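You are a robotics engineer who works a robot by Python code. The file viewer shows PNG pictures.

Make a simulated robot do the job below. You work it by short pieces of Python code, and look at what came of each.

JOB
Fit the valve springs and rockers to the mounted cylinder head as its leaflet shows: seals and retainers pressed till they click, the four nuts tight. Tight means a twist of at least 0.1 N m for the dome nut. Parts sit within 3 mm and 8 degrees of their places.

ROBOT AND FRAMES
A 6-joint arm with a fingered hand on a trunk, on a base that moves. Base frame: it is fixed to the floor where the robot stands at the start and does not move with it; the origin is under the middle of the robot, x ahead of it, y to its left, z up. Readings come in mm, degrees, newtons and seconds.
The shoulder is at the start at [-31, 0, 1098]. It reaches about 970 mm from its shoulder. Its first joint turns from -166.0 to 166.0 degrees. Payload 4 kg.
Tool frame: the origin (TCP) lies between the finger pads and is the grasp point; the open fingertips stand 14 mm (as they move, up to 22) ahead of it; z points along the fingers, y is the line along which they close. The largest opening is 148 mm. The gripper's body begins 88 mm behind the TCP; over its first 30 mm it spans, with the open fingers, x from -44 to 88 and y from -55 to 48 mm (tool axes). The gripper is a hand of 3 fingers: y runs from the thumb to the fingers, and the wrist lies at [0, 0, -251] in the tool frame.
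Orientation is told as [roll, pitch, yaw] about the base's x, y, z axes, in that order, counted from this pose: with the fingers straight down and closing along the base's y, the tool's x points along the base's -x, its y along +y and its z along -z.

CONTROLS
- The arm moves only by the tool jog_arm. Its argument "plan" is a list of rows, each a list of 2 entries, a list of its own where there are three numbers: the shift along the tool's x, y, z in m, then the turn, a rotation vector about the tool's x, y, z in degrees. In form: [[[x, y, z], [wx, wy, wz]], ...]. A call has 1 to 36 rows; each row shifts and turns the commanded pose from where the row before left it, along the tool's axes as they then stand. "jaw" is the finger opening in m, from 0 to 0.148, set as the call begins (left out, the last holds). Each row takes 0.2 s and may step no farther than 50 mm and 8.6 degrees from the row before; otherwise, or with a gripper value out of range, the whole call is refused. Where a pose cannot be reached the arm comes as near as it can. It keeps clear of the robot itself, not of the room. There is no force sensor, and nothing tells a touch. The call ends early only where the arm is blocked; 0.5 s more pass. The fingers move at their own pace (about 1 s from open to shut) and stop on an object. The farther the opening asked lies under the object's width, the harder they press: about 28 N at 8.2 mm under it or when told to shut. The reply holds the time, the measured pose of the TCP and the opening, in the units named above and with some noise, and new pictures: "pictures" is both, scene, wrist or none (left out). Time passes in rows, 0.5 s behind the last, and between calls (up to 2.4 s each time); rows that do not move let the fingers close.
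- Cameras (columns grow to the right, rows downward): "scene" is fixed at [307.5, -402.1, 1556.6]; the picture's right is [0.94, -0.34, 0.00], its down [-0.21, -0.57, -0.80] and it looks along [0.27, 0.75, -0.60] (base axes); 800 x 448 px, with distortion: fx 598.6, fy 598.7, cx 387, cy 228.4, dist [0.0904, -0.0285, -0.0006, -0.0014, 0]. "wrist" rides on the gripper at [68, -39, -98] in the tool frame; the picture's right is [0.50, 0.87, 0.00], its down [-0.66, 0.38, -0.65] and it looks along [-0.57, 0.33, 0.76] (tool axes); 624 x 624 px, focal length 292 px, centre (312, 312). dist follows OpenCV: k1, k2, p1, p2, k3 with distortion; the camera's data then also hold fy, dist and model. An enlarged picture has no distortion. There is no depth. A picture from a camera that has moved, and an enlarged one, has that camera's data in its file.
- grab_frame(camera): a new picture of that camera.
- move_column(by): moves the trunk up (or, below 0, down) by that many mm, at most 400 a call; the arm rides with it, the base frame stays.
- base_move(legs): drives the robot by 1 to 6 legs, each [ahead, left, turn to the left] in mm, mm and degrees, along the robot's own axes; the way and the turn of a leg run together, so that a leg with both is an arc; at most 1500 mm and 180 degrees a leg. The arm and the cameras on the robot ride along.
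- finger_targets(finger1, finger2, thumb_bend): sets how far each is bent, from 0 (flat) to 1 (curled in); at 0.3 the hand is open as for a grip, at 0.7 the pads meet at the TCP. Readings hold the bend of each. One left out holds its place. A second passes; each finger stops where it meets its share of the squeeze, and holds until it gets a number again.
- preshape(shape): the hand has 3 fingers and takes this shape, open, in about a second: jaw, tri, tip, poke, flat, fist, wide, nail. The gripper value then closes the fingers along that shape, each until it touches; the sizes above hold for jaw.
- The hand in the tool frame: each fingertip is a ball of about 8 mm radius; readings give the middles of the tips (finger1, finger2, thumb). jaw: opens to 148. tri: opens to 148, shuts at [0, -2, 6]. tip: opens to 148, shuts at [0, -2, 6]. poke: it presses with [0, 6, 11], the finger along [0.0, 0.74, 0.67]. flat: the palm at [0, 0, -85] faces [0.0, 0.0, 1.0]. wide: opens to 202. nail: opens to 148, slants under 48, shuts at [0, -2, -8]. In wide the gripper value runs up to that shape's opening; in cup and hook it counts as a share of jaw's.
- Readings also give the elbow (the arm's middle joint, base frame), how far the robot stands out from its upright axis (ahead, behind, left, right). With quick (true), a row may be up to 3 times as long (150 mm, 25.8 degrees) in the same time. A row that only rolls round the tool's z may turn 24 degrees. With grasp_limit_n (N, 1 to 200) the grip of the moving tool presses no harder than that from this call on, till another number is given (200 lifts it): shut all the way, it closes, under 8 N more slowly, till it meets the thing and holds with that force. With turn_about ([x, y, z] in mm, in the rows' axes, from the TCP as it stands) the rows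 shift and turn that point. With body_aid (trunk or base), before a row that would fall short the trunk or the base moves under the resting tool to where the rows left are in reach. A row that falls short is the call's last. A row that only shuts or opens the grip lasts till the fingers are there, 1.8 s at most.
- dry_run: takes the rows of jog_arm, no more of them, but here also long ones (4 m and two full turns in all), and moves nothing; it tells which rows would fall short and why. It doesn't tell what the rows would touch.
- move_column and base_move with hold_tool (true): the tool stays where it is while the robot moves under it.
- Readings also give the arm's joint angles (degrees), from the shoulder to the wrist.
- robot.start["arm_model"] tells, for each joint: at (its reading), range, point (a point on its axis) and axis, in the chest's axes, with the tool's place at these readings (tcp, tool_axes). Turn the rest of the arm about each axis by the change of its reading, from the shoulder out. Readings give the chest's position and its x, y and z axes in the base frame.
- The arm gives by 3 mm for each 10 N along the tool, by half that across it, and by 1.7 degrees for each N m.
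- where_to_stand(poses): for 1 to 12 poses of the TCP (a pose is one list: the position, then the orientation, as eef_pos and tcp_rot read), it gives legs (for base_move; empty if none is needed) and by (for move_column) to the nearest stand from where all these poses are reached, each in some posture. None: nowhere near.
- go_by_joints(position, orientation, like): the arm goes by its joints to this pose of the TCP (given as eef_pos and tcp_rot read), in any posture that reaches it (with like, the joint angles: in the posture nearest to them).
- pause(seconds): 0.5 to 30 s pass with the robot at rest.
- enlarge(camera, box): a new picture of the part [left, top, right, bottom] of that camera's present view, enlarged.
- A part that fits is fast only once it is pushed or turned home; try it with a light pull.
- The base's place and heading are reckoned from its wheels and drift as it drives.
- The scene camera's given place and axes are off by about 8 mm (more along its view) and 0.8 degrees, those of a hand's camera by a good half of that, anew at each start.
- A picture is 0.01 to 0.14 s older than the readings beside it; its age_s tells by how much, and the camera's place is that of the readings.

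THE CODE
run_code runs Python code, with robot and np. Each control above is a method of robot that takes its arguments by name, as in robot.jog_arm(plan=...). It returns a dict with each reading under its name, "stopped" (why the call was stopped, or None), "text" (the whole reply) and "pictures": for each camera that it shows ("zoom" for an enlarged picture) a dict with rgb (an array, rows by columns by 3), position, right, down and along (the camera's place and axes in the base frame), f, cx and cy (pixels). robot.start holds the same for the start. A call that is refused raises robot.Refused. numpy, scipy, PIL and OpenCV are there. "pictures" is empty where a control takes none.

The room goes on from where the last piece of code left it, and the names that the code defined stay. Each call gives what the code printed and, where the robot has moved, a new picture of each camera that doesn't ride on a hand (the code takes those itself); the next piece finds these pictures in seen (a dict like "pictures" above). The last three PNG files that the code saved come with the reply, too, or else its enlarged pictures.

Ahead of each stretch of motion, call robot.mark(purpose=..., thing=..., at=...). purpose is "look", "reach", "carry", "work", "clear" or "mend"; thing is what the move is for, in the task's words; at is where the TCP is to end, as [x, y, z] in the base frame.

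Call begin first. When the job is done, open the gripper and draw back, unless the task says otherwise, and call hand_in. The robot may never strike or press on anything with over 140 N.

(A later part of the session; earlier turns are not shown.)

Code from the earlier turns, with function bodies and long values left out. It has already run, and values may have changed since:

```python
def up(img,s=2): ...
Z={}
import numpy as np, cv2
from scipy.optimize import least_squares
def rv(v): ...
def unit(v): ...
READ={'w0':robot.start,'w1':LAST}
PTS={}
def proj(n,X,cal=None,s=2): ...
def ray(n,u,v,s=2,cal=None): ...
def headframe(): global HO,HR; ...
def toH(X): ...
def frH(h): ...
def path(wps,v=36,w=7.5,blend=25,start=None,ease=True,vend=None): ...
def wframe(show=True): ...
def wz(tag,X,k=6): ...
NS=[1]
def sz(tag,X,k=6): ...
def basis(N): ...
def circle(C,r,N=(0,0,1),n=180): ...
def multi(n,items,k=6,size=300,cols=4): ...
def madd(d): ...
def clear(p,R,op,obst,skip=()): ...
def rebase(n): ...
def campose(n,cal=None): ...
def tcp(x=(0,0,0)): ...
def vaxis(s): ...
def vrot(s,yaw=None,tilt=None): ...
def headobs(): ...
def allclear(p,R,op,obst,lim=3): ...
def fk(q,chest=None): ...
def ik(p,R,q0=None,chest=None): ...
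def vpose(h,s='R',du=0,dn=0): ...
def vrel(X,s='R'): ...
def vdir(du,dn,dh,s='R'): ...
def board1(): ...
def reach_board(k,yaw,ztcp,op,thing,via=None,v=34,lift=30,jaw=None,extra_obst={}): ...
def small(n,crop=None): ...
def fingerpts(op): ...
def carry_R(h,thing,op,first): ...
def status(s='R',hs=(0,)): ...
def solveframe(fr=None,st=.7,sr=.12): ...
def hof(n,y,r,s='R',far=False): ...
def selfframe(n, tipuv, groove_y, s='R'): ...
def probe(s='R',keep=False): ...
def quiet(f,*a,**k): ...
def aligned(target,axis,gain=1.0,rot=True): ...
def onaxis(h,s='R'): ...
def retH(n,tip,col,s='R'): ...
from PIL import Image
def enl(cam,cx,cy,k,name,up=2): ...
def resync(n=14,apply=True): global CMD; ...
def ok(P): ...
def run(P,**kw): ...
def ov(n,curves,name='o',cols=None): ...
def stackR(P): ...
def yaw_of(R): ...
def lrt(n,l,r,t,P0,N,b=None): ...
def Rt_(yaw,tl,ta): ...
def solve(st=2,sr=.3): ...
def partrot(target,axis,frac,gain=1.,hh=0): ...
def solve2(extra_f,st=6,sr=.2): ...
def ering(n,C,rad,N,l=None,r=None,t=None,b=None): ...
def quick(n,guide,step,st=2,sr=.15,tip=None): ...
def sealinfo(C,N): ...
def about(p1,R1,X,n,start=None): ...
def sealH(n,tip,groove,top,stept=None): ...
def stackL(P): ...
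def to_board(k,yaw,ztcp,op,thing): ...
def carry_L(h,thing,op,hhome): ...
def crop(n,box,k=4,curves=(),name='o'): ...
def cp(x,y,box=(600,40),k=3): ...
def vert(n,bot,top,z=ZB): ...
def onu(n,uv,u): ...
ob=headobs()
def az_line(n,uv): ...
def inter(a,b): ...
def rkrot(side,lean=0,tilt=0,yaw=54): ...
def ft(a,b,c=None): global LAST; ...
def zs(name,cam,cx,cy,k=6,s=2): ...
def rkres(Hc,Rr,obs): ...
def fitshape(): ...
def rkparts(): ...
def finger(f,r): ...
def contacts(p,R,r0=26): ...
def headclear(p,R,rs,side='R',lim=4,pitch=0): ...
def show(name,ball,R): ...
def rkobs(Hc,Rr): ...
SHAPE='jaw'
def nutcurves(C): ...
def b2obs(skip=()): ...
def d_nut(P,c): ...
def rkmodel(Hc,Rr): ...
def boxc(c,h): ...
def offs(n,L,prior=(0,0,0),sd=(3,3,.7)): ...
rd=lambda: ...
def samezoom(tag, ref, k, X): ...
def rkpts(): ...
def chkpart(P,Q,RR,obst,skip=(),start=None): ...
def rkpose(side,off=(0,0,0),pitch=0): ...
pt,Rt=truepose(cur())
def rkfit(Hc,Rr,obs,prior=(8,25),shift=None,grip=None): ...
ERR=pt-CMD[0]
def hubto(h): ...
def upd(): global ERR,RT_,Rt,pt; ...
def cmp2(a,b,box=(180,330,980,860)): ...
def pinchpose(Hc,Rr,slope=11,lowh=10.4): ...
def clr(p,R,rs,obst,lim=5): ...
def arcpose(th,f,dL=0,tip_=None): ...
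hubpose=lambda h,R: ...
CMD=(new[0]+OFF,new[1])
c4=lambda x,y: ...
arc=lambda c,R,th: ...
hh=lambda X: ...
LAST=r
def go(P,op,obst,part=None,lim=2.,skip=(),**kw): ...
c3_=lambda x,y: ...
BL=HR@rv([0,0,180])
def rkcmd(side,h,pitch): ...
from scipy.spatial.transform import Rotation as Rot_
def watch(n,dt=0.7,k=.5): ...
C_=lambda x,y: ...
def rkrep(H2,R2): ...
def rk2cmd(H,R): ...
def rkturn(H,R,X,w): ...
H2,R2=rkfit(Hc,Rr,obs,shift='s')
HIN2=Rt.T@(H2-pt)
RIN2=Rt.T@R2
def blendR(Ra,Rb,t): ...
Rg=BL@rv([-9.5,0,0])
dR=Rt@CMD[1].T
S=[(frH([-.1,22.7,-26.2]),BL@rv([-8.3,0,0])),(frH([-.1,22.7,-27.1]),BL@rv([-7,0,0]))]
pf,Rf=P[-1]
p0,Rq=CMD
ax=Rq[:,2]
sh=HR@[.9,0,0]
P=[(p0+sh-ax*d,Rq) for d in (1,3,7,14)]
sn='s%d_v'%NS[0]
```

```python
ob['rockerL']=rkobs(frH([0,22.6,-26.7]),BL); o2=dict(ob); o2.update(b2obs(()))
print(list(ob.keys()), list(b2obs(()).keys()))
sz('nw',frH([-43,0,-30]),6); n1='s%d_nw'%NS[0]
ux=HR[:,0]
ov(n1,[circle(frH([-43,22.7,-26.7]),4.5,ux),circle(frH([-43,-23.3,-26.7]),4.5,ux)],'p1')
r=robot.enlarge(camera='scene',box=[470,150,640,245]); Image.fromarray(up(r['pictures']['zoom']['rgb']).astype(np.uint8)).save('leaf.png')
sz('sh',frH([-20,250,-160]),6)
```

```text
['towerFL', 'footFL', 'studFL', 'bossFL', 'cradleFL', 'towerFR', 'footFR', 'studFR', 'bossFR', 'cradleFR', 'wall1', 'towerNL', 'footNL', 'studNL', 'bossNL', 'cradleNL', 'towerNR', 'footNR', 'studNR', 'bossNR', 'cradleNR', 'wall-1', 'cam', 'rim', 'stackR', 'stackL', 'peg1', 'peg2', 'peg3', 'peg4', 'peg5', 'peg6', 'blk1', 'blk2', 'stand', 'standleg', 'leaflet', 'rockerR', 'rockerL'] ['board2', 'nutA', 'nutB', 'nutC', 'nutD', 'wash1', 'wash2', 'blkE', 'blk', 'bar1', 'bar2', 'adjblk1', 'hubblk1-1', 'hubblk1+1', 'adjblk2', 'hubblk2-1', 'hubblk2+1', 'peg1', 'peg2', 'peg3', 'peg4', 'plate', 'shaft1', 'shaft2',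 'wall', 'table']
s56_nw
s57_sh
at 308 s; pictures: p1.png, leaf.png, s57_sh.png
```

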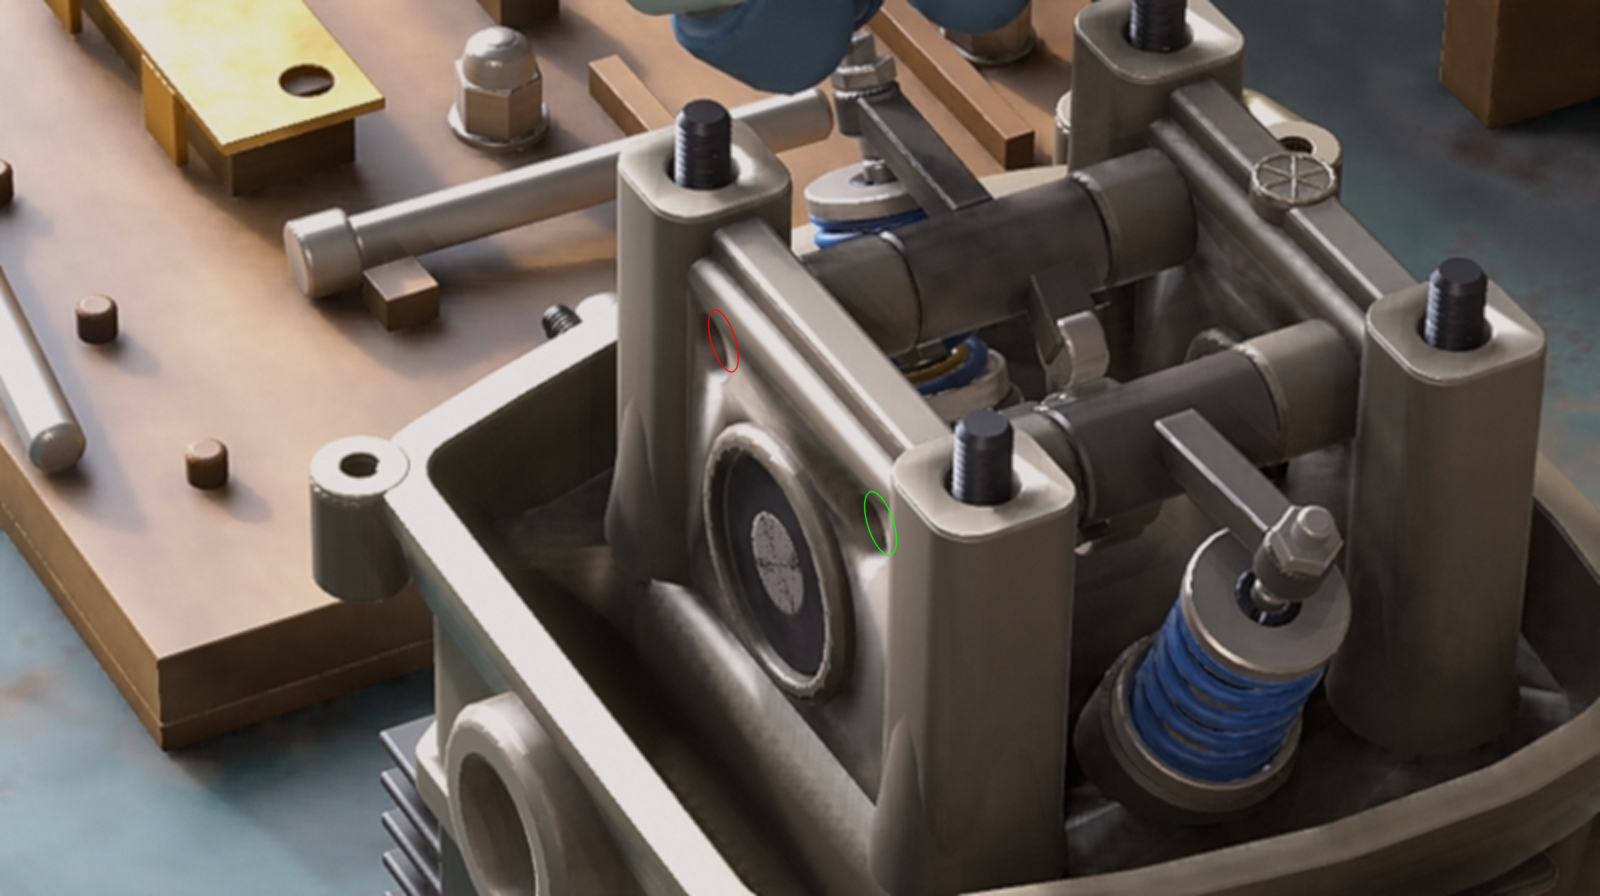

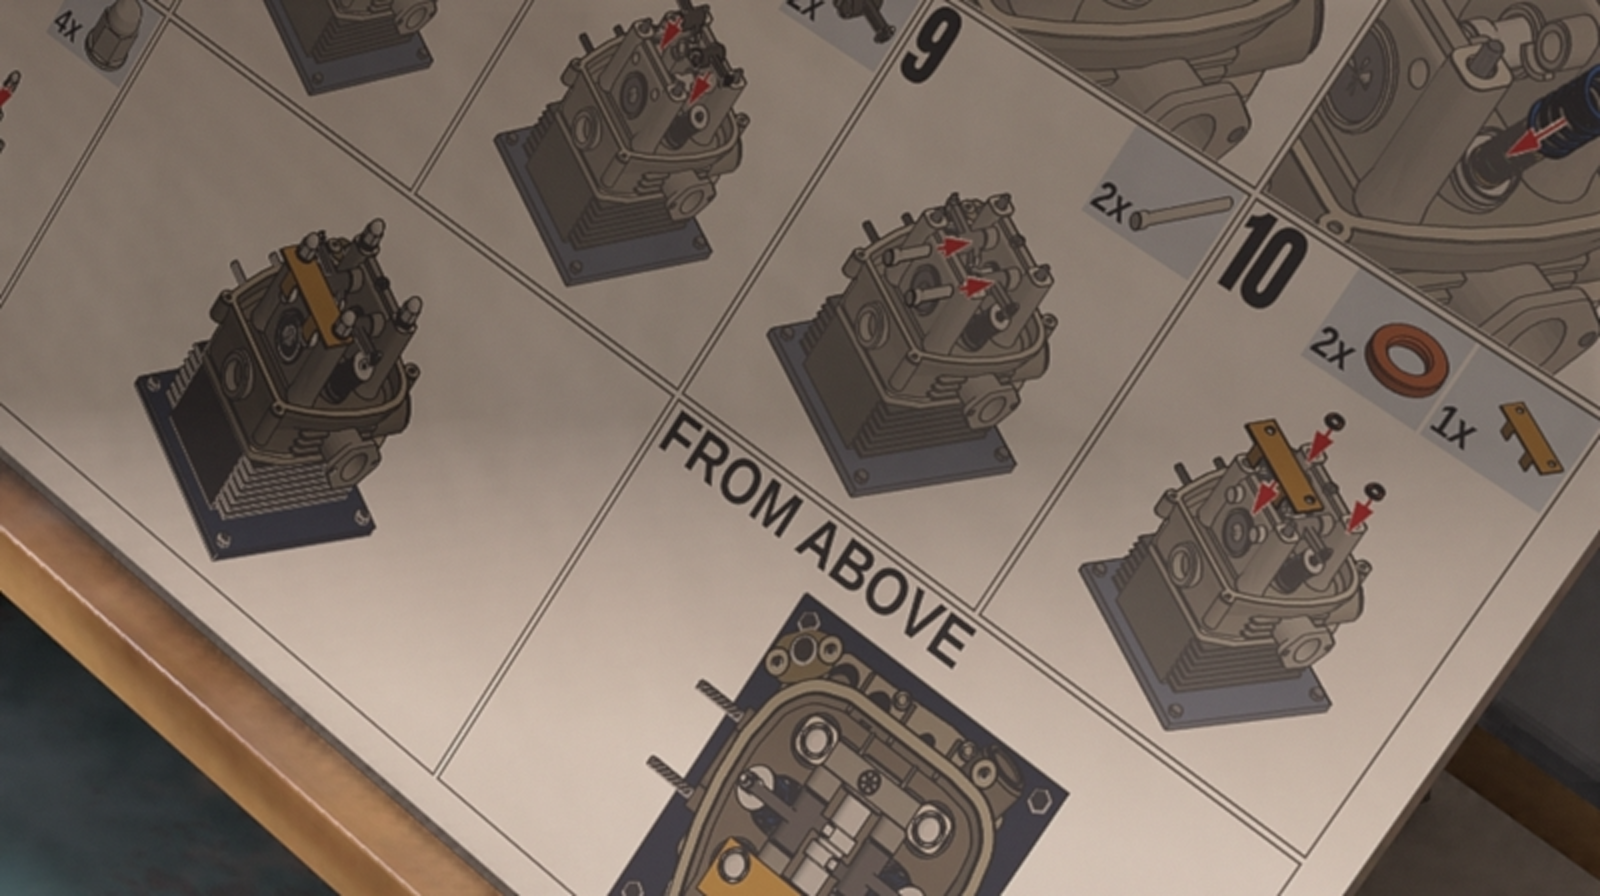

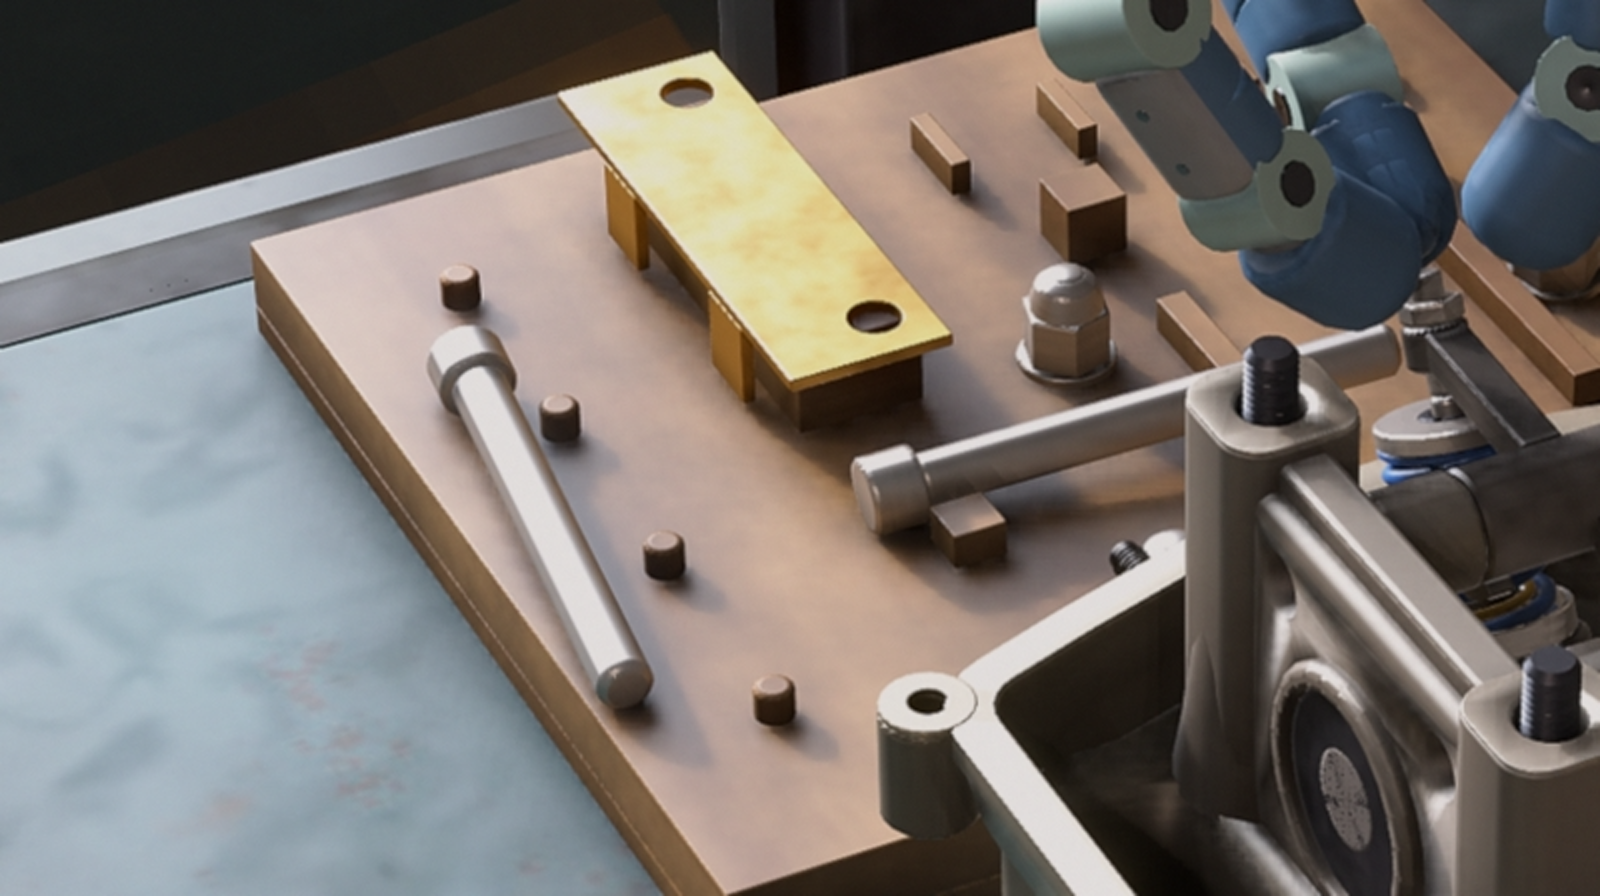

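```python
def shaftmodel(E,d,L=100,lh=10,r=4.5,rh=6.25):
    return [circle(E,rh-.5,d),circle(E+d*lh,rh,d),circle(E+d*lh,r,d),circle(E+d*(L-1),r,d),np.array([E,E+d*L])]
E1=frH([-17,229.3,-157]); d1=unit(frH([83,218.7,-150.5])-E1)
E2=frH([-62,301,-157.4]); d2=unit(frH([-74,200,-159.2])-E2)
crop('s57_sh',(820,300,1420,600),2.5,shaftmodel(E1,d1),'p1')
crop('s57_sh',(380,240,820,740),2.5,shaftmodel(E2,d2),'p2')
for k in Z:
    if k[0]=='w' and '_' not in k and int(k[1:])>=105:
        try:
            q=[proj(k,X,s=1).round() for X in (E1,E1+d1*100,E2,E2+d2*100)]; print(k,[list(x) if (0<x).all() and (x<624).all() else None for x in q],round(np.linalg.norm(campose(k)[0]-E1)))
        except Exception as e: print(k,e)
```

```text
w105 [None, [np.float64(161.0), np.float64(132.0)], None, None] 131
w106 [None, [np.float64(123.0), np.float64(142.0)], None, None] 115
w107 [None, [np.float64(123.0), np.float64(142.0)], None, None] 115
w108 [None, [np.float64(123.0), np.float64(134.0)], None, None] 119
w109 [None, [np.float64(123.0), np.float64(134.0)], None, None] 119
w110 [[np.float64(441.0), np.float64(223.0)], [np.float64(390.0), np.float64(279.0)], [np.float64(492.0), np.float64(210.0)], [np.float64(465.0), np.float64(176.0)]] 439
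w111 [[np.float64(443.0), np.float64(224.0)], [np.float64(391.0), np.float64(281.0)], [np.float64(494.0), np.float64(211.0)], [np.float64(467.0), np.float64(176.0)]] 435
w112 [[np.float64(445.0), np.float64(225.0)], [np.float64(392.0), np.float64(282.0)], [np.float64(496.0), np.float64(211.0)], [np.float64(469.0), np.float64(177.0)]] 433
w113 [[np.float64(450.0), np.float64(231.0)], [np.float64(396.0), np.float64(288.0)], [np.float64(501.0), np.float64(217.0)], [np.float64(475.0), np.float64(183.0)]] 429
w114 [[np.float64(451.0), np.float64(231.0)], [np.float64(397.0), np.float64(288.0)], [np.float64(503.0), np.float64(216.0)], [np.float64(477.0), np.float64(182.0)]] 426
w115 [[np.float64(452.0), np.float64(231.0)], [np.float64(398.0), np.float64(289.0)], [np.float64(504.0), np.float64(217.0)], [np.float64(478.0), np.float64(183.0)]] 426
w116 [[np.float64(441.0), np.float64(218.0)], [np.float64(392.0), np.float64(273.0)], [np.float64(489.0), np.float64(205.0)], [np.float64(463.0), np.float64(172.0)]] 461
w117 [[np.float64(285.0), np.float64(405.0)], [np.float64(410.0), np.float64(356.0)], [np.float64(169.0), np.float64(378.0)], [np.float64(250.0), np.float64(450.0)]] 235
w118 [[np.float64(283.0), np.float64(442.0)], [np.float64(428.0), np.float64(391.0)], [np.float64(149.0), np.float64(415.0)], [np.float64(244.0), np.float64(488.0)]] 216
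w119 [[np.float64(283.0), np.float64(447.0)], [np.float64(429.0), np.float64(392.0)], [np.float64(146.0), np.float64(421.0)], [np.float64(243.0), np.float64(496.0)]] 214
w120 [[np.float64(283.0), np.float64(436.0)], [np.float64(422.0), np.float64(382.0)], [np.float64(151.0), np.float64(409.0)], [np.float64(244.0), np.float64(484.0)]] 219
w121 [[np.float64(268.0), np.float64(371.0)], [np.float64(391.0), np.float64(347.0)], [np.float64(157.0), np.float64(339.0)], [np.float64(239.0), np.float64(400.0)]] 242
w122 [[np.float64(323.0), np.float64(62.0)], [np.float64(213.0), np.float64(253.0)], [np.float64(556.0), np.float64(52.0)], None] 145
w123 [[np.float64(272.0), np.float64(34.0)], [np.float64(181.0), np.float64(243.0)], [np.float64(510.0), np.float64(13.0)], None] 148
w124 [None, [np.float64(64.0), np.float64(251.0)], None, None] 122
w125 [None, [np.float64(64.0), np.float64(251.0)], None, None] 122
w126 [None, [np.float64(132.0), np.float64(261.0)], None, None] 117
w127 [None, [np.float64(101.0), np.float64(290.0)], None, None] 98
w128 [None, [np.float64(102.0), np.float64(278.0)], None, None] 104
w129 [None, None, None, None] 270
w130 [None, None, None, None] 271
w131 [None, None, None, None] 278
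w132 [None, None, None, None] 279
w133 [None, None, None, None] 279
w134 [None, None, None, None] 279
w135 [None, None, None, None] 279
w136 [None, None, None, None] 279
w137 [None, None, None, None] 279
w138 [None, None, None, None] 278
w139 [None, None, None, None] 271
w140 [None, None, None, None] 270
w141 [None, None, None, None] 277
w142 [None, None, None, None] 260
at 308 s; pictures: p1.png, p2.png
```

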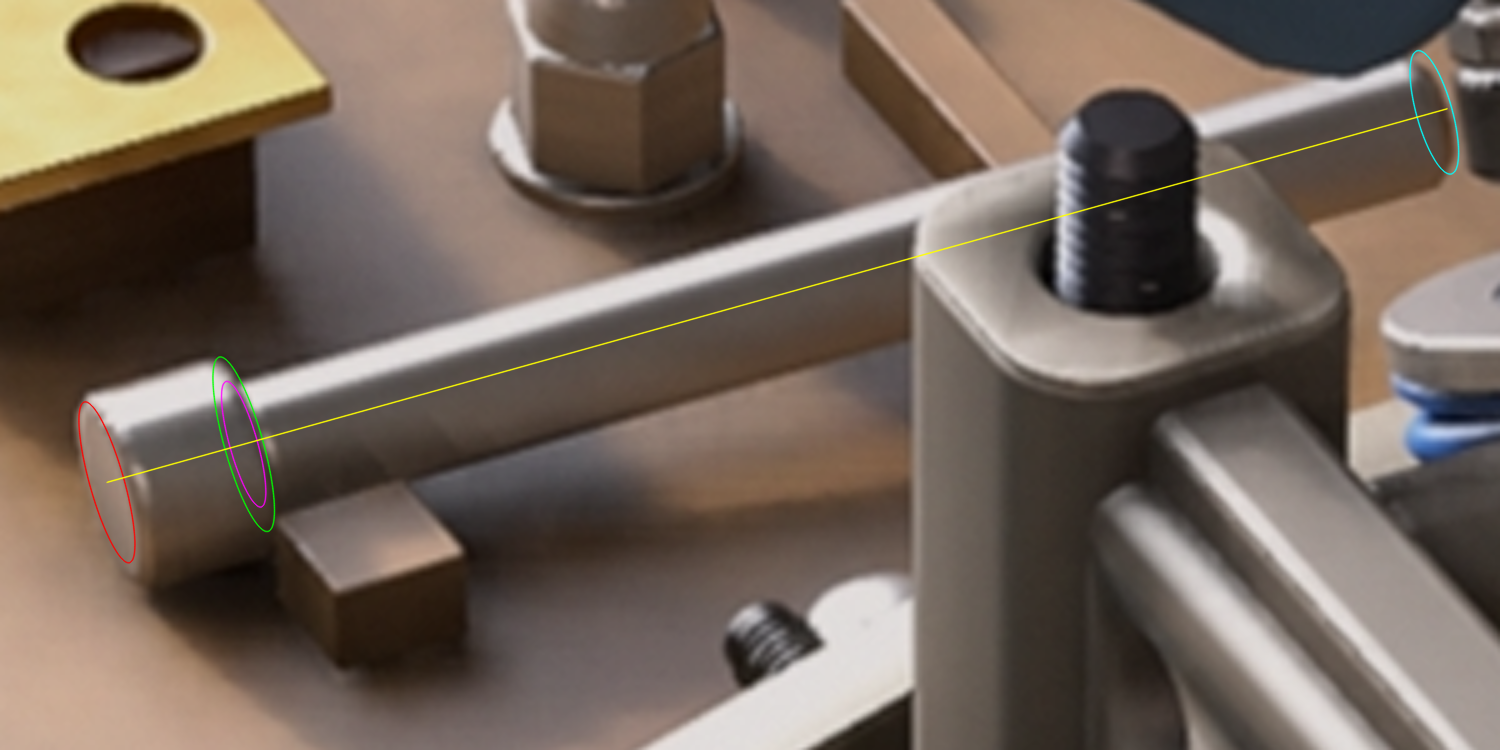

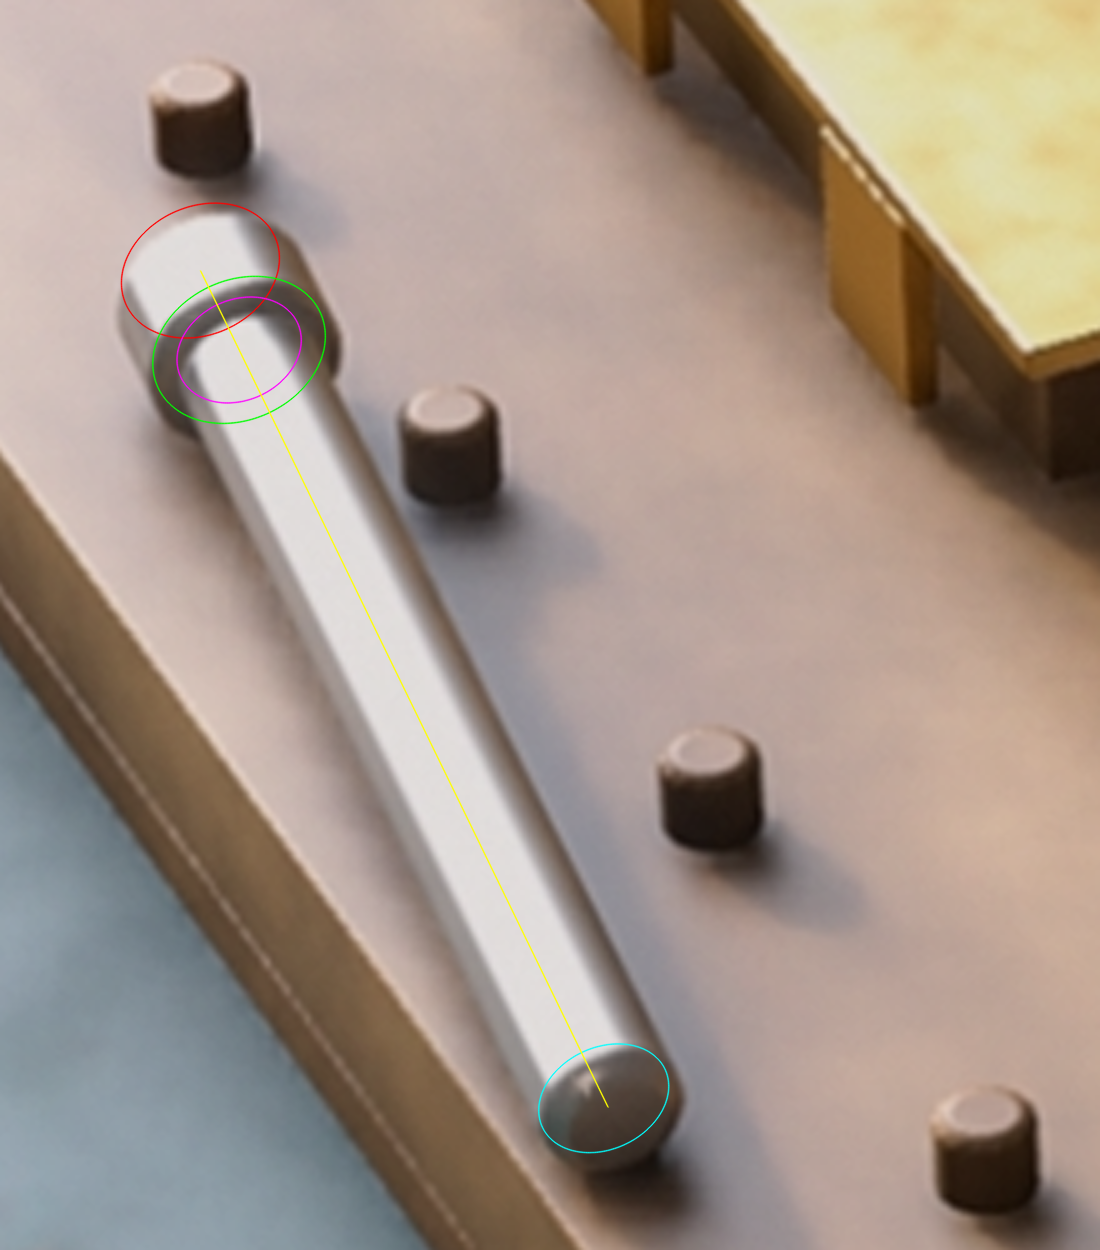

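```python
def shres(E,d,obs,L,lh,r,rh):
    out=[]
    for o in obs:
        n,kind,uv=o[:3]; uv=np.array(uv,float)
        if kind=='pt': out+=list(proj(n,E+d*(L if o[3]=='tip' else o[3]))-uv)
        elif kind in('sil','silh'):
            c,dr=ray(n,*uv); m=unit(np.cross(dr,d)); t=np.linalg.lstsq(np.c_[d,-dr],c-E,rcond=None)[0][0]; P0=E+d*t
            out.append((abs((P0-c)@m)-(r if kind=='sil' else rh))*np.linalg.norm(proj(n,P0+m)-proj(n,P0)))
        elif kind=='circ':
            s_={'tip':L-.6,'sh':lh-.4,'neck':lh,'end':.5}[o[3]]; rad={'tip':r-.2,'sh':rh-.1,'neck':r,'end':rh-.2}[o[3]]
            q=proj(n,circle(E+d*s_,rad,d,361)); dd=q-uv; j=(dd**2).sum(1)[:-1].argmin(); t=unit(q[j+1]-q[j-1 if j else -2]); out.append(dd[j,0]*t[1]-dd[j,1]*t[0])
    return np.array(out)
SH=np.array([100.,10.,5.,7.])
def shfit(E0,d0,obs,extra=None,free=False,prior=(6,8),ssd=.5):
    a,b=basis(d0)
    def mod(x): return E0+x[:3],unit(d0+np.radians(x[3])*a+np.radians(x[4])*b),SH+(x[8:12] if free else 0)
    def f(x):
        E,d,S_=mod(x); ow=[o for o in obs if o[0][0]!='s']; os_=[o for o in obs if o[0][0]=='s']
        return np.r_[shres(E,d,ow,*S_)/2. if ow else [],shres(E+x[5:8],d,os_,*S_)/1. if os_ else [],extra(E,d,S_) if extra else [],x[:3]/prior[0],x[3:5]/prior[1],x[5:8]/ssd,x[8:12]/[3,1,.5,.5]]
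    s=least_squares(f,np.zeros(12)); sd=np.sqrt(np.diag(np.linalg.inv(s.jac.T@s.jac))); E,d,S_=mod(s.x)
    print('res',s.fun[:-12].round(1),'sd',sd[:5].round(2),'shift',s.x[5:8].round(1),'dims',S_.round(2)); print('head',toH(E).round(2),'tip',toH(E+d*S_[0]).round(2),'dir',(d@HR).round(3)); return E,d
A_=lambda x,y:cp(x,y,(820,300),2.5); B_=lambda x,y:cp(x,y,(380,240),2.5); n='s57_sh'
ob1=[(n,'pt',A_(108,493),0),(n,'sil',A_(300,365)),(n,'sil',A_(900,197)),(n,'sil',A_(1350,77)),(n,'sil',A_(450,468)),(n,'sil',A_(880,345)),(n,'sil',A_(1400,196)),(n,'silh',A_(160,374)),(n,'silh',A_(200,577)),(n,'circ',A_(1453,125),'tip'),(n,'circ',A_(275,470),'sh')]
ob2=[(n,'pt',B_(614,1112),'tip'),(n,'sil',B_(220,470)),(n,'sil',B_(510,1060)),(n,'sil',B_(350,425)),(n,'sil',B_(650,1030)),(n,'silh',B_(135,365)),(n,'silh',B_(322,290)),(n,'circ',B_(210,210),'end'),(n,'circ',B_(235,316),'neck')]
zb=-163.7
E1,d1=shfit(E1,d1,ob1,lambda E,d,S_:[(toH(E)[2]-S_[3]-zb)/.2,(toH(E+d*(57-toH(E)[0]))[2]-S_[2]-zb-6)/.5],True,ssd=.1)
E2,d2=shfit(E2,d2,ob2,lambda E,d,S_:[(toH(E+d*9.5)[2]-S_[3]-zb)/.2,(toH(E+d*99)[2]-S_[2]-zb)/.2],True,ssd=.1)
im0=robot.start['pictures']['scene']['rgb']; im1=robot.grab_frame(camera='scene')['pictures']['scene']['rgb']
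Image.fromarray(np.hstack([cv2.resize(np.ascontiguousarray(i[175:275,280:420]),None,fx=6,fy=6,interpolation=cv2.INTER_CUBIC) for i in (im0,im1)])).save('p1.png')
```

```text
res [ 0.1  0.2  1.3  1.  -1.6  0.1 -0.2 -0.7 -0.8  0.9 -0.  -0.1 -0.  -0. ] sd [0.22 0.37 0.23 0.42 0.55] shift [-0. -0. -0.] dims [100.14  10.48   4.72   7.1 ]
head [ -17.66  227.52 -156.6 ] tip [  82.04  219.57 -151.77] dir [ 1.   -0.08  0.05]
res [-0.3  0.2  0.8 -0.3 -0.2 -0.5 -0.4  0.5 -0.  -0.1 -0.1  0.1] sd [0.16 0.54 0.25 0.2  0.12] shift [-0. -0. -0.] dims [97.82 10.24  4.69  7.02]
head [ -62.74  297.9  -156.46] tip [ -73.79  200.74 -158.97] dir [-0.11 -0.99 -0.03]
at 308 s; pictures: p1.png
```

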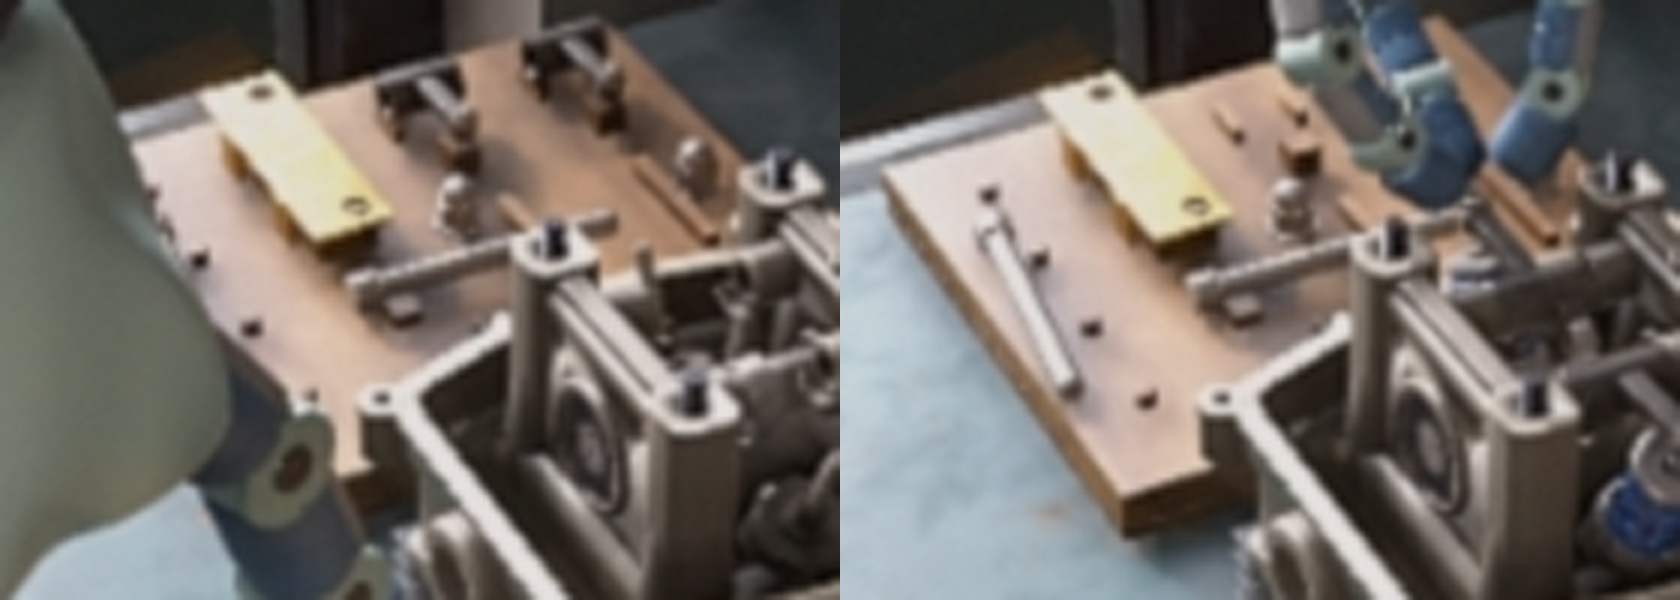

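```python
SH=np.array([99.3,10.2,4.7,7.0])
print([(k,v['grip_width']) for k,v in READ.items() if v.get('shape')=='nail'])
```

```text
[('w2', 39.3), ('w13', 21.5), ('w14', 8.4), ('w15', 8.3), ('w16', 8.3), ('w17', 7.6), ('w18', 7.8), ('w19', 8.5), ('w20', 7.4), ('w21', 7.3), ('w22', 9.7), ('w23', 7.4), ('w24', 17.7), ('w25', 25.5), ('w26', 12.6), ('w27', 12.7), ('w28', 12.9), ('w29', 25.8), ('w30', 30.6), ('w31', 19.2), ('w32', 19.2), ('w33', 19.2), ('w34', 19.0), ('w35', 29.9), ('w36', 31.4), ('w37', 17.1), ('w38', 17.2), ('w39', 17.2), ('w40', 17.7), ('w41', 17.8), ('w42', 19.1), ('w43', 19.1), ('w44', 16.9), ('w45', 16.9), ('w46', 29.1), ('w54', 18.6), ('w55', 18.8), ('w56', 7.4), ('w57', 6.7), ('w58', 6.1), ('w59', 9.8), ('w60', 7.5), ('w61', 15.8), ('w62', 15.9), ('w63', 7.5), ('w64', 7.4), ('w65', 7.0), ('w66', 6.9), ('w67', 7.4), ('w68', 7.0), ('w69', 8.5), ('w70', 7.8), ('w71', 13.4), ('w72', 24.9), ('w73', 14.0), ('w74', 14.0), ('w75', 14.1), ('w76', 20.5), ('w77', 31.2), ('w78', 20.0), ('w79', 20.0), ('w80', 20.0), ('w81', 19.7), ('w82', 20.5), ('w83', 21.1), ('w84', 20.1), ('w85', 28.1), ('w86', 32.4), ('w87', 16.0), ('w88', 16.4), ('w89', 16.4), ('w90', 16.4), ('w91', 16.4), ('w92', 16.3), ('w93', 17.2), ('w94', 15.7), ('w95', 30.7), ('w96', 30.7), ('w97', 32.1)]
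at 308 s; pictures: none, as the robot has not moved
```

```python
ims=[up(Z[k]['rgb'])[350:900,250:1000] for k in ['w13','w25','w36','w54']]
Image.fromarray(np.vstack([np.hstack(ims[:2]),np.hstack(ims[2:])]).astype(np.uint8)).save('p1.png')
def gripR(d,side):   # tool -x along the shaft (side=+1) or +x (side=-1); z down, square to the shaft
    x=-d*side; z=unit(np.array([0,0,-1.])+d*d[2]); return np.c_[x,np.cross(z,x),z]
keepS=SHAPE
for nm,E,d in (('shaft1',E1,d1),('shaft2',E2,d2)):
    obx=dict(ob); obx.update(b2obs((nm,'board2','table')))
    for shp in ('jaw','nail'):
        SHAPE=shp
        for side in (1,-1):
            for s_ in (22,26,30,34,38,44):
                R=gripR(d,side); C=E+d*s_; p=C+R[:,1]*3.3; h=toH(p)[2]-zb
                p=p-R[:,2]*((16.5 if shp=='jaw' else 1.6)-h)
                print(nm,shp,side,s_,allclear(p,R,22,obx,2.5),'|',allclear(p,R,10,obx,2.5))
SHAPE=keepS
```

```text
shaft1 jaw 1 22 ['blk:f2.0 -3.4', 'plate:f0.0 -6.4'] | ['blk:f2.0 -3.5', 'plate:f0.0 -4.7']
shaft1 jaw 1 26 ['blk:f2.0 -2.0', 'plate:f0.0 -6.5'] | ['blk:f2.0 -1.8', 'plate:f0.0 -4.5']
shaft1 jaw 1 30 ['blk:f2.0 1.1', 'plate:f0.0 -6.2'] | ['blk:f2.0 1.4', 'plate:f0.0 -4.2']
shaft1 jaw 1 34 ['plate:f0.0 -6.0'] | ['plate:f0.0 -4.0']
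shaft1 jaw 1 38 ['plate:f0.0 -5.8'] | ['plate:f0.0 -3.7']
shaft1 jaw 1 44 ['plate:f0.0 -5.5'] | ['plate:f0.0 -3.4']
shaft1 jaw -1 22 ['blk:f1.0 -0.6', 'plate:f2.0 -6.5'] | ['blk:f1.0 -3.9', 'plate:f2.0 -2.8']
shaft1 jaw -1 26 ['blk:f1.0 -3.6', 'plate:f2.0 -6.2'] | ['blk:f1.0 -4.0', 'plate:f2.0 -2.5']
shaft1 jaw -1 30 ['blk:f1.0 -4.3', 'plate:f2.0 -4.7'] | ['blk:f1.0 -4.0', 'plate:f2.0 -1.8']
shaft1 jaw -1 34 ['blk:f1.0 -4.3', 'plate:f2.0 -1.2'] | ['blk:f1.0 -3.9', 'plate:f2.0 0.6']
shaft1 jaw -1 38 ['blk:f1.0 -4.3'] | ['blk:f1.0 -1.9']
shaft1 jaw -1 44 ['blk:f1.0 -1.6'] | ['blk:f1.0 1.7']
shaft1 nail 1 22 ['nutA:f1.0 -2.0', 'blk:f2.0 -3.8', 'plate:f0.0 -6.5'] | ['nutA:f1.1 0.1', 'blk:f2.0 -3.9', 'plate:f0.0 -6.7']
shaft1 nail 1 26 ['nutA:f1.0 -0.3', 'nutC:f2.0 1.8', 'blk:f2.0 -2.3', 'plate:f0.0 -8.6'] | ['nutA:f1.0 0.4', 'blk:f2.0 -2.1', 'plate:f0.0 -8.8']
shaft1 nail 1 30 ['nutA:f1.0 1.5', 'nutC:f2.1 -1.5', 'blk:f2.0 0.9', 'plate:f0.0 -9.8'] | ['nutA:f1.0 1.6', 'nutC:f2.1 1.6', 'blk:f2.0 1.2', 'plate:f0.1 -9.7']
shaft1 nail 1 34 ['nutC:f2.1 -4.5', 'plate:f0.0 -11.6'] | ['nutC:f2.1 -0.8', 'plate:f0.1 -9.4']
shaft1 nail 1 38 ['nutC:f2.1 -6.6', 'bar1:f1.0 2.3', 'plate:f0.0 -11.3'] | ['nutC:f2.1 -2.3', 'plate:f0.1 -9.1']
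shaft1 nail 1 44 ['nutC:f2.1 -6.8', 'bar1:f1.0 0.5', 'plate:f0.1 -11.2'] | ['nutC:f2.1 -2.5', 'bar1:f1.0 1.9', 'plate:f0.1 -8.8']
shaft1 nail -1 22 ['blk:f1.0 -0.8', 'plate:f2.0 -12.9'] | ['blk:f1.0 -4.3', 'plate:f2.0 -12.8']
shaft1 nail -1 26 ['blk:f1.0 -3.9', 'plate:f2.0 -8.9'] | ['blk:f1.0 -4.4', 'plate:f2.0 -9.3']
shaft1 nail -1 30 ['blk:f1.0 -4.7', 'plate:f2.0 -5.0'] | ['blk:f1.0 -4.4', 'plate:f2.0 -5.3']
shaft1 nail -1 34 ['blk:f1.0 -4.7', 'plate:f2.0 -1.0'] | ['blk:f1.0 -4.3', 'plate:f2.0 -1.3']
shaft1 nail -1 38 ['nutA:f2.0 -0.4', 'blk:f1.0 -4.7'] | ['nutA:f2.0 0.2', 'blk:f1.0 -3.5']
shaft1 nail -1 44 ['nutA:f2.0 -6.3', 'blk:f1.0 -3.5', 'bar1:f0.0 1.7'] | ['nutA:f2.0 -5.3', 'blk:f1.0 -2.2']
shaft2 jaw 1 22 ['peg2:f0.0 2.1'] | ['peg2:f0.0 -1.1']
shaft2 jaw 1 26 ['peg2:f0.0 -0.7'] | ['peg2:f0.0 -2.2']
shaft2 jaw 1 30 ['peg2:f0.0 -2.1'] | ['peg2:f0.0 -2.2']
shaft2 jaw 1 34 ['peg2:f0.0 -2.1', 'peg3:f1.0 1.6'] | ['peg2:f0.0 -1.2']
shaft2 jaw 1 38 ['peg2:f0.0 -1.9', 'peg3:f1.0 -0.5'] | ['peg2:f0.0 1.0']
shaft2 jaw 1 44 ['peg2:f0.0 1.4', 'peg3:f1.0 -2.4'] | ['peg3:f1.0 0.6']
shaft2 jaw -1 22 ['peg2:f2.0 -2.0'] | ['peg2:f2.0 -1.8']
shaft2 jaw -1 26 ['peg2:f2.0 0.3'] | ['peg2:f2.0 0.5']
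shaft2 jaw -1 30 [] | []
shaft2 jaw -1 34 [] | []
shaft2 jaw -1 38 [] | []
shaft2 jaw -1 44 [] | []
shaft2 nail 1 22 ['peg2:f0.0 1.9', 'peg3:f1.0 1.7'] | ['peg2:f0.0 -1.4']
shaft2 nail 1 26 ['peg2:f0.0 -1.1', 'peg3:f1.0 0.4'] | ['peg2:f0.0 -2.6', 'peg3:f1.0 1.7']
shaft2 nail 1 30 ['peg2:f0.0 -2.5', 'peg3:f1.0 -0.7'] | ['peg2:f0.0 -2.6', 'peg3:f1.0 0.7']
shaft2 nail 1 34 ['peg2:f0.0 -2.5', 'peg3:f1.0 -1.5'] | ['peg2:f0.0 -1.9', 'peg3:f1.0 -0.2']
shaft2 nail 1 38 ['peg2:f0.0 -2.3', 'peg3:f1.0 -2.2'] | ['peg2:f0.0 -0.9', 'peg3:f1.0 -0.9']
shaft2 nail 1 44 ['peg2:f0.0 -0.4', 'peg3:f1.0 -2.8'] | ['peg2:f0.0 0.9', 'peg3:f1.0 -1.5']
shaft2 nail -1 22 ['peg2:f2.0 -2.3', 'plate:f2.1 -4.1'] | ['peg2:f2.0 -2.1', 'plate:f2.1 0.2']
shaft2 nail -1 26 ['peg2:f2.0 0.0', 'plate:f2.1 -3.7'] | ['peg2:f2.0 0.1', 'plate:f2.1 0.5']
shaft2 nail -1 30 ['plate:f2.1 -3.2'] | ['plate:f2.1 0.8']
shaft2 nail -1 34 ['plate:f2.1 -2.8'] | ['plate:f2.1 1.2']
shaft2 nail -1 38 ['plate:f2.1 -2.4'] | ['plate:f2.1 1.5']
shaft2 nail -1 44 ['plate:f2.1 -1.9'] | ['plate:f2.1 2.0']
at 308 s; pictures: p1.png
```

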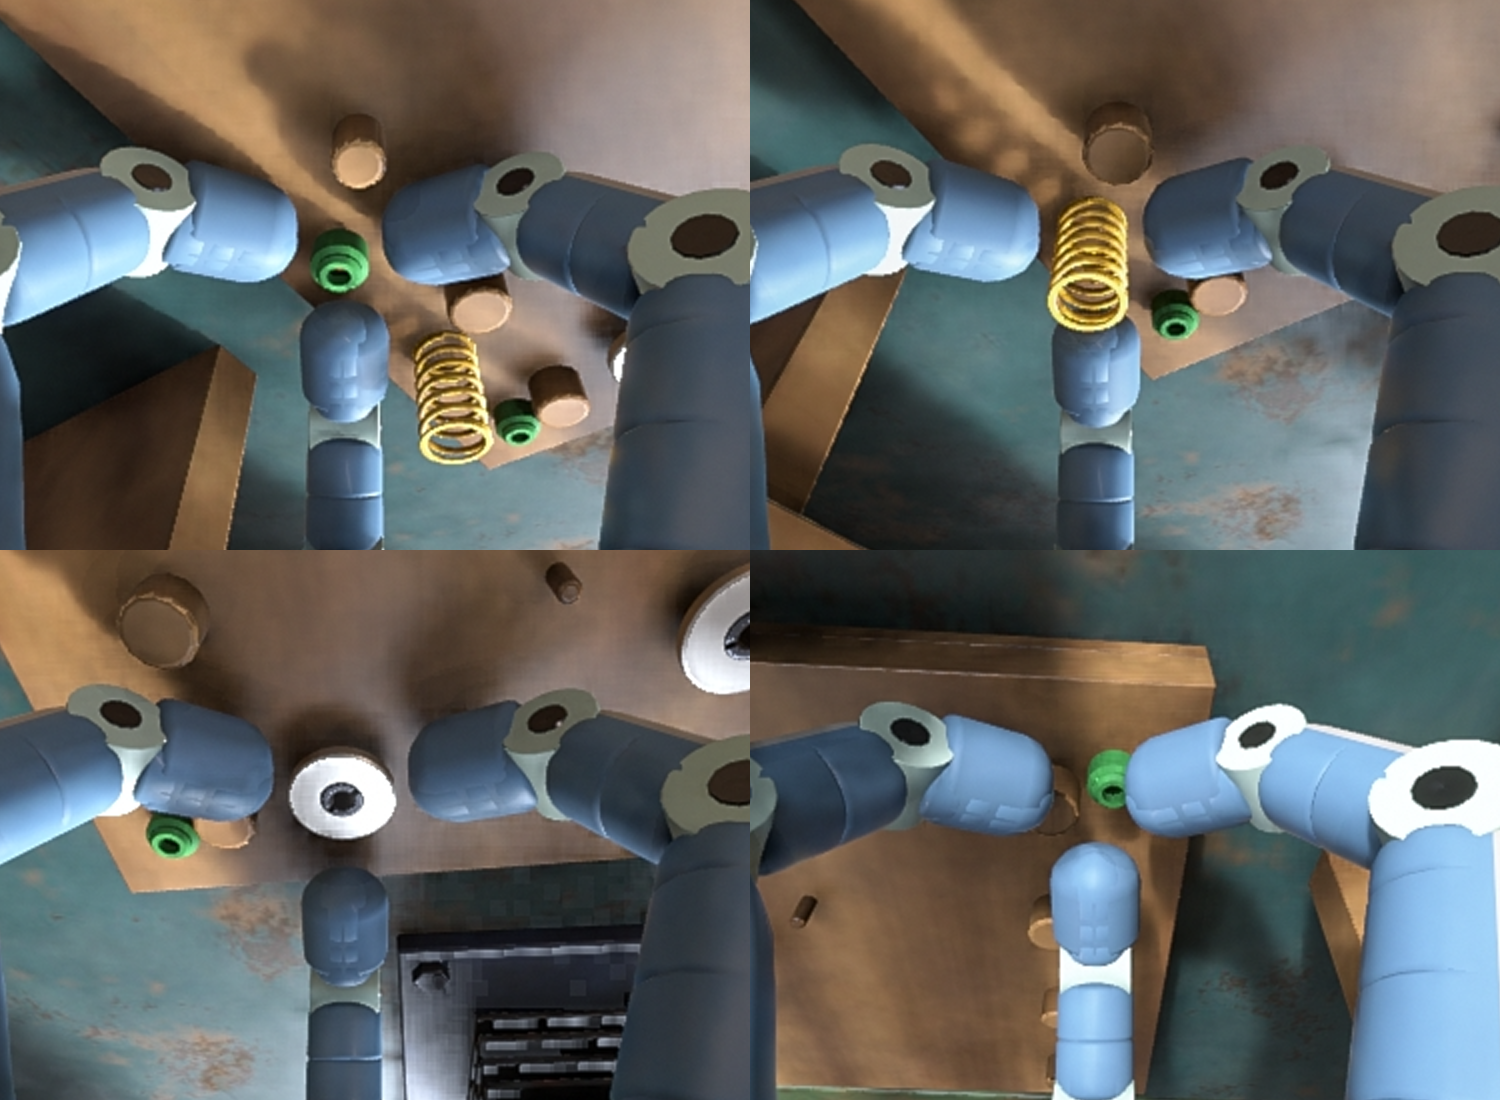

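```python
def shpose(E,d,side,s_,y=-4.5,z=6.,roll=0):
    R=rv(d*roll)@gripR(d,side); return E+d*s_-R@np.array([0,y,z]),R
hd={k:ob[k] for k in ob if k not in('peg1','peg2','peg3','peg4','peg5','peg6','blk1','blk2')}
for hole,v in (('L',22.7),('R',-23.3)):
  for side in (-1,1):
    for roll in (-45,-30,-15,0,15,30,45):
        best=[]
        for op in (10.6,20):
            for u in np.arange(-100,-55,.5):
                p,R=shpose(frH([u,v,-26.7]),HR[:,0],side,0,-3.3,6,roll)
                c=clear(p,R,op,hd,())
                if c[0]<1.5: break
            best.append((u-.5,c[1]))
        print(hole,side,roll,'lean v %.2f'%(-R[:,2]@HR[:,1]),best)
```

```text
L -1 -45 lean v 0.71 [(np.float64(-75.5), 'wall-1:f0.0'), (np.float64(-77.0), 'wall-1:f0.0')]
L -1 -30 lean v 0.50 [(np.float64(-77.0), 'wall-1:f0.0'), (np.float64(-79.0), 'wall-1:f0.0')]
L -1 -15 lean v 0.26 [(np.float64(-79.5), 'wall-1:f0.0'), (np.float64(-82.5), 'wall-1:f0.0')]
L -1 0 lean v 0.00 [(np.float64(-82.0), 'wall-1:f0.1'), (np.float64(-85.0), 'wall-1:f0.1')]
L -1 15 lean v -0.26 [(np.float64(-85.5), 'wall-1:f0.1'), (np.float64(-88.5), 'wall-1:f0.1')]
L -1 30 lean v -0.50 [(np.float64(-91.5), 'wall-1:f0.1'), (np.float64(-94.0), 'wall-1:f0.1')]
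L -1 45 lean v -0.71 [(np.float64(-100.0), 'towerNR:f0.1'), (np.float64(-100.5), 'towerNR:f0.1')]
L 1 -45 lean v 0.71 [(np.float64(-87.0), 'towerNL:f1.1'), (np.float64(-89.0), 'towerNL:f1.1')]
L 1 -30 lean v 0.50 [(np.float64(-88.0), 'towerNL:f1.1'), (np.float64(-90.0), 'towerNL:f1.1')]
L 1 -15 lean v 0.26 [(np.float64(-88.0), 'towerNL:f1.1'), (np.float64(-90.5), 'towerNL:f1.1')]
L 1 0 lean v 0.00 [(np.float64(-85.5), 'studNL:f1.1'), (np.float64(-88.5), 'towerNL:f1.1')]
L 1 15 lean v -0.26 [(np.float64(-84.0), 'studNL:f1.1'), (np.float64(-86.5), 'studNL:f1.1')]
L 1 30 lean v -0.50 [(np.float64(-80.5), 'towerNL:f1.0'), (np.float64(-82.5), 'towerNL:f1.0')]
L 1 45 lean v -0.71 [(np.float64(-76.0), 'towerNL:f1.0'), (np.float64(-79.0), 'towerNL:f1.0')]
R -1 -45 lean v 0.71 [(np.float64(-76.5), 'towerNR:f0.0'), (np.float64(-79.0), 'towerNR:f0.0')]
R -1 -30 lean v 0.50 [(np.float64(-80.5), 'towerNR:f0.0'), (np.float64(-82.5), 'towerNR:f0.0')]
R -1 -15 lean v 0.26 [(np.float64(-84.0), 'studNR:f0.1'), (np.float64(-86.5), 'studNR:f0.1')]
R -1 0 lean v 0.00 [(np.float64(-85.0), 'towerNR:f0.1'), (np.float64(-88.5), 'towerNR:f0.1')]
R -1 15 lean v -0.26 [(np.float64(-88.0), 'towerNR:f0.1'), (np.float64(-90.0), 'towerNR:f0.1')]
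R -1 30 lean v -0.50 [(np.float64(-87.5), 'towerNR:f0.1'), (np.float64(-89.5), 'towerNR:f0.1')]
R -1 45 lean v -0.71 [(np.float64(-86.5), 'towerNR:f0.1'), (np.float64(-89.0), 'towerNR:f0.1')]
R 1 -45 lean v 0.71 [(np.float64(-100.0), 'towerNL:f1.1'), (np.float64(-100.5), 'towerNL:f1.1')]
R 1 -30 lean v 0.50 [(np.float64(-91.5), 'wall-1:f1.1'), (np.float64(-94.0), 'wall-1:f1.1')]
R 1 -15 lean v 0.26 [(np.float64(-85.5), 'wall-1:f1.1'), (np.float64(-88.5), 'wall-1:f1.1')]
R 1 0 lean v 0.00 [(np.float64(-82.0), 'wall-1:f1.1'), (np.float64(-85.0), 'wall-1:f1.1')]
R 1 15 lean v -0.26 [(np.float64(-79.5), 'wall-1:f1.0'), (np.float64(-82.5), 'wall-1:f1.0')]
R 1 30 lean v -0.50 [(np.float64(-77.0), 'wall-1:f1.0'), (np.float64(-79.0), 'wall-1:f1.0')]
R 1 45 lean v -0.71 [(np.float64(-75.5), 'wall-1:f1.0'), (np.float64(-77.0), 'wall-1:f1.0')]
at 308 s; pictures: none, as the robot has not moved
```

```python
pg,Rg=shpose(E1,d1,-1,47.5,-4.5,5.4)
print('grip',toH(pg).round(1),'ball height',(toH(pg+Rg[:,2]*6)[2]-zb).round(1),allclear(pg,Rg,24,{**ob,**b2obs(('shaft1',))},3))
ph=pg-Rg[:,2]*21
p0,Rq=CMD
P=path([(p0-Rq[:,2]*28,Rq),(frH([25,190,10]),blendR(Rq,Rg,.8)),(ph+[0,0,45],Rg),(ph,Rg)],v=40,blend=30)
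o2={**ob,**b2obs(())}
robot.mark(purpose='reach',thing='first rocker shaft',at=[float(x) for x in ph])
r=go(P,24,o2,lim=1.0,jaw=0.024)
wframe(True)
```

```text
grip [  29.   219.3 -148.9] ball height 8.8 ['board2:f1.0 -0.0', 'nutA:f2.0 1.1', 'blk:f1.0 -1.0', 'bar1:f0.0 2.5']
rows 10 least clearance (10.6, 'rockerL:f1.0', 0)
t 310.6 pos [620.8 551.7 854.5] rot [0.1, 2.7, -176.3] grip 22.9 | meas-cmd (tool) [-1.58  1.59  0.79] [-0.11 -0.06  0.17] stopped None
frame w143
at 311 s; pictures: scene, w143.png
```

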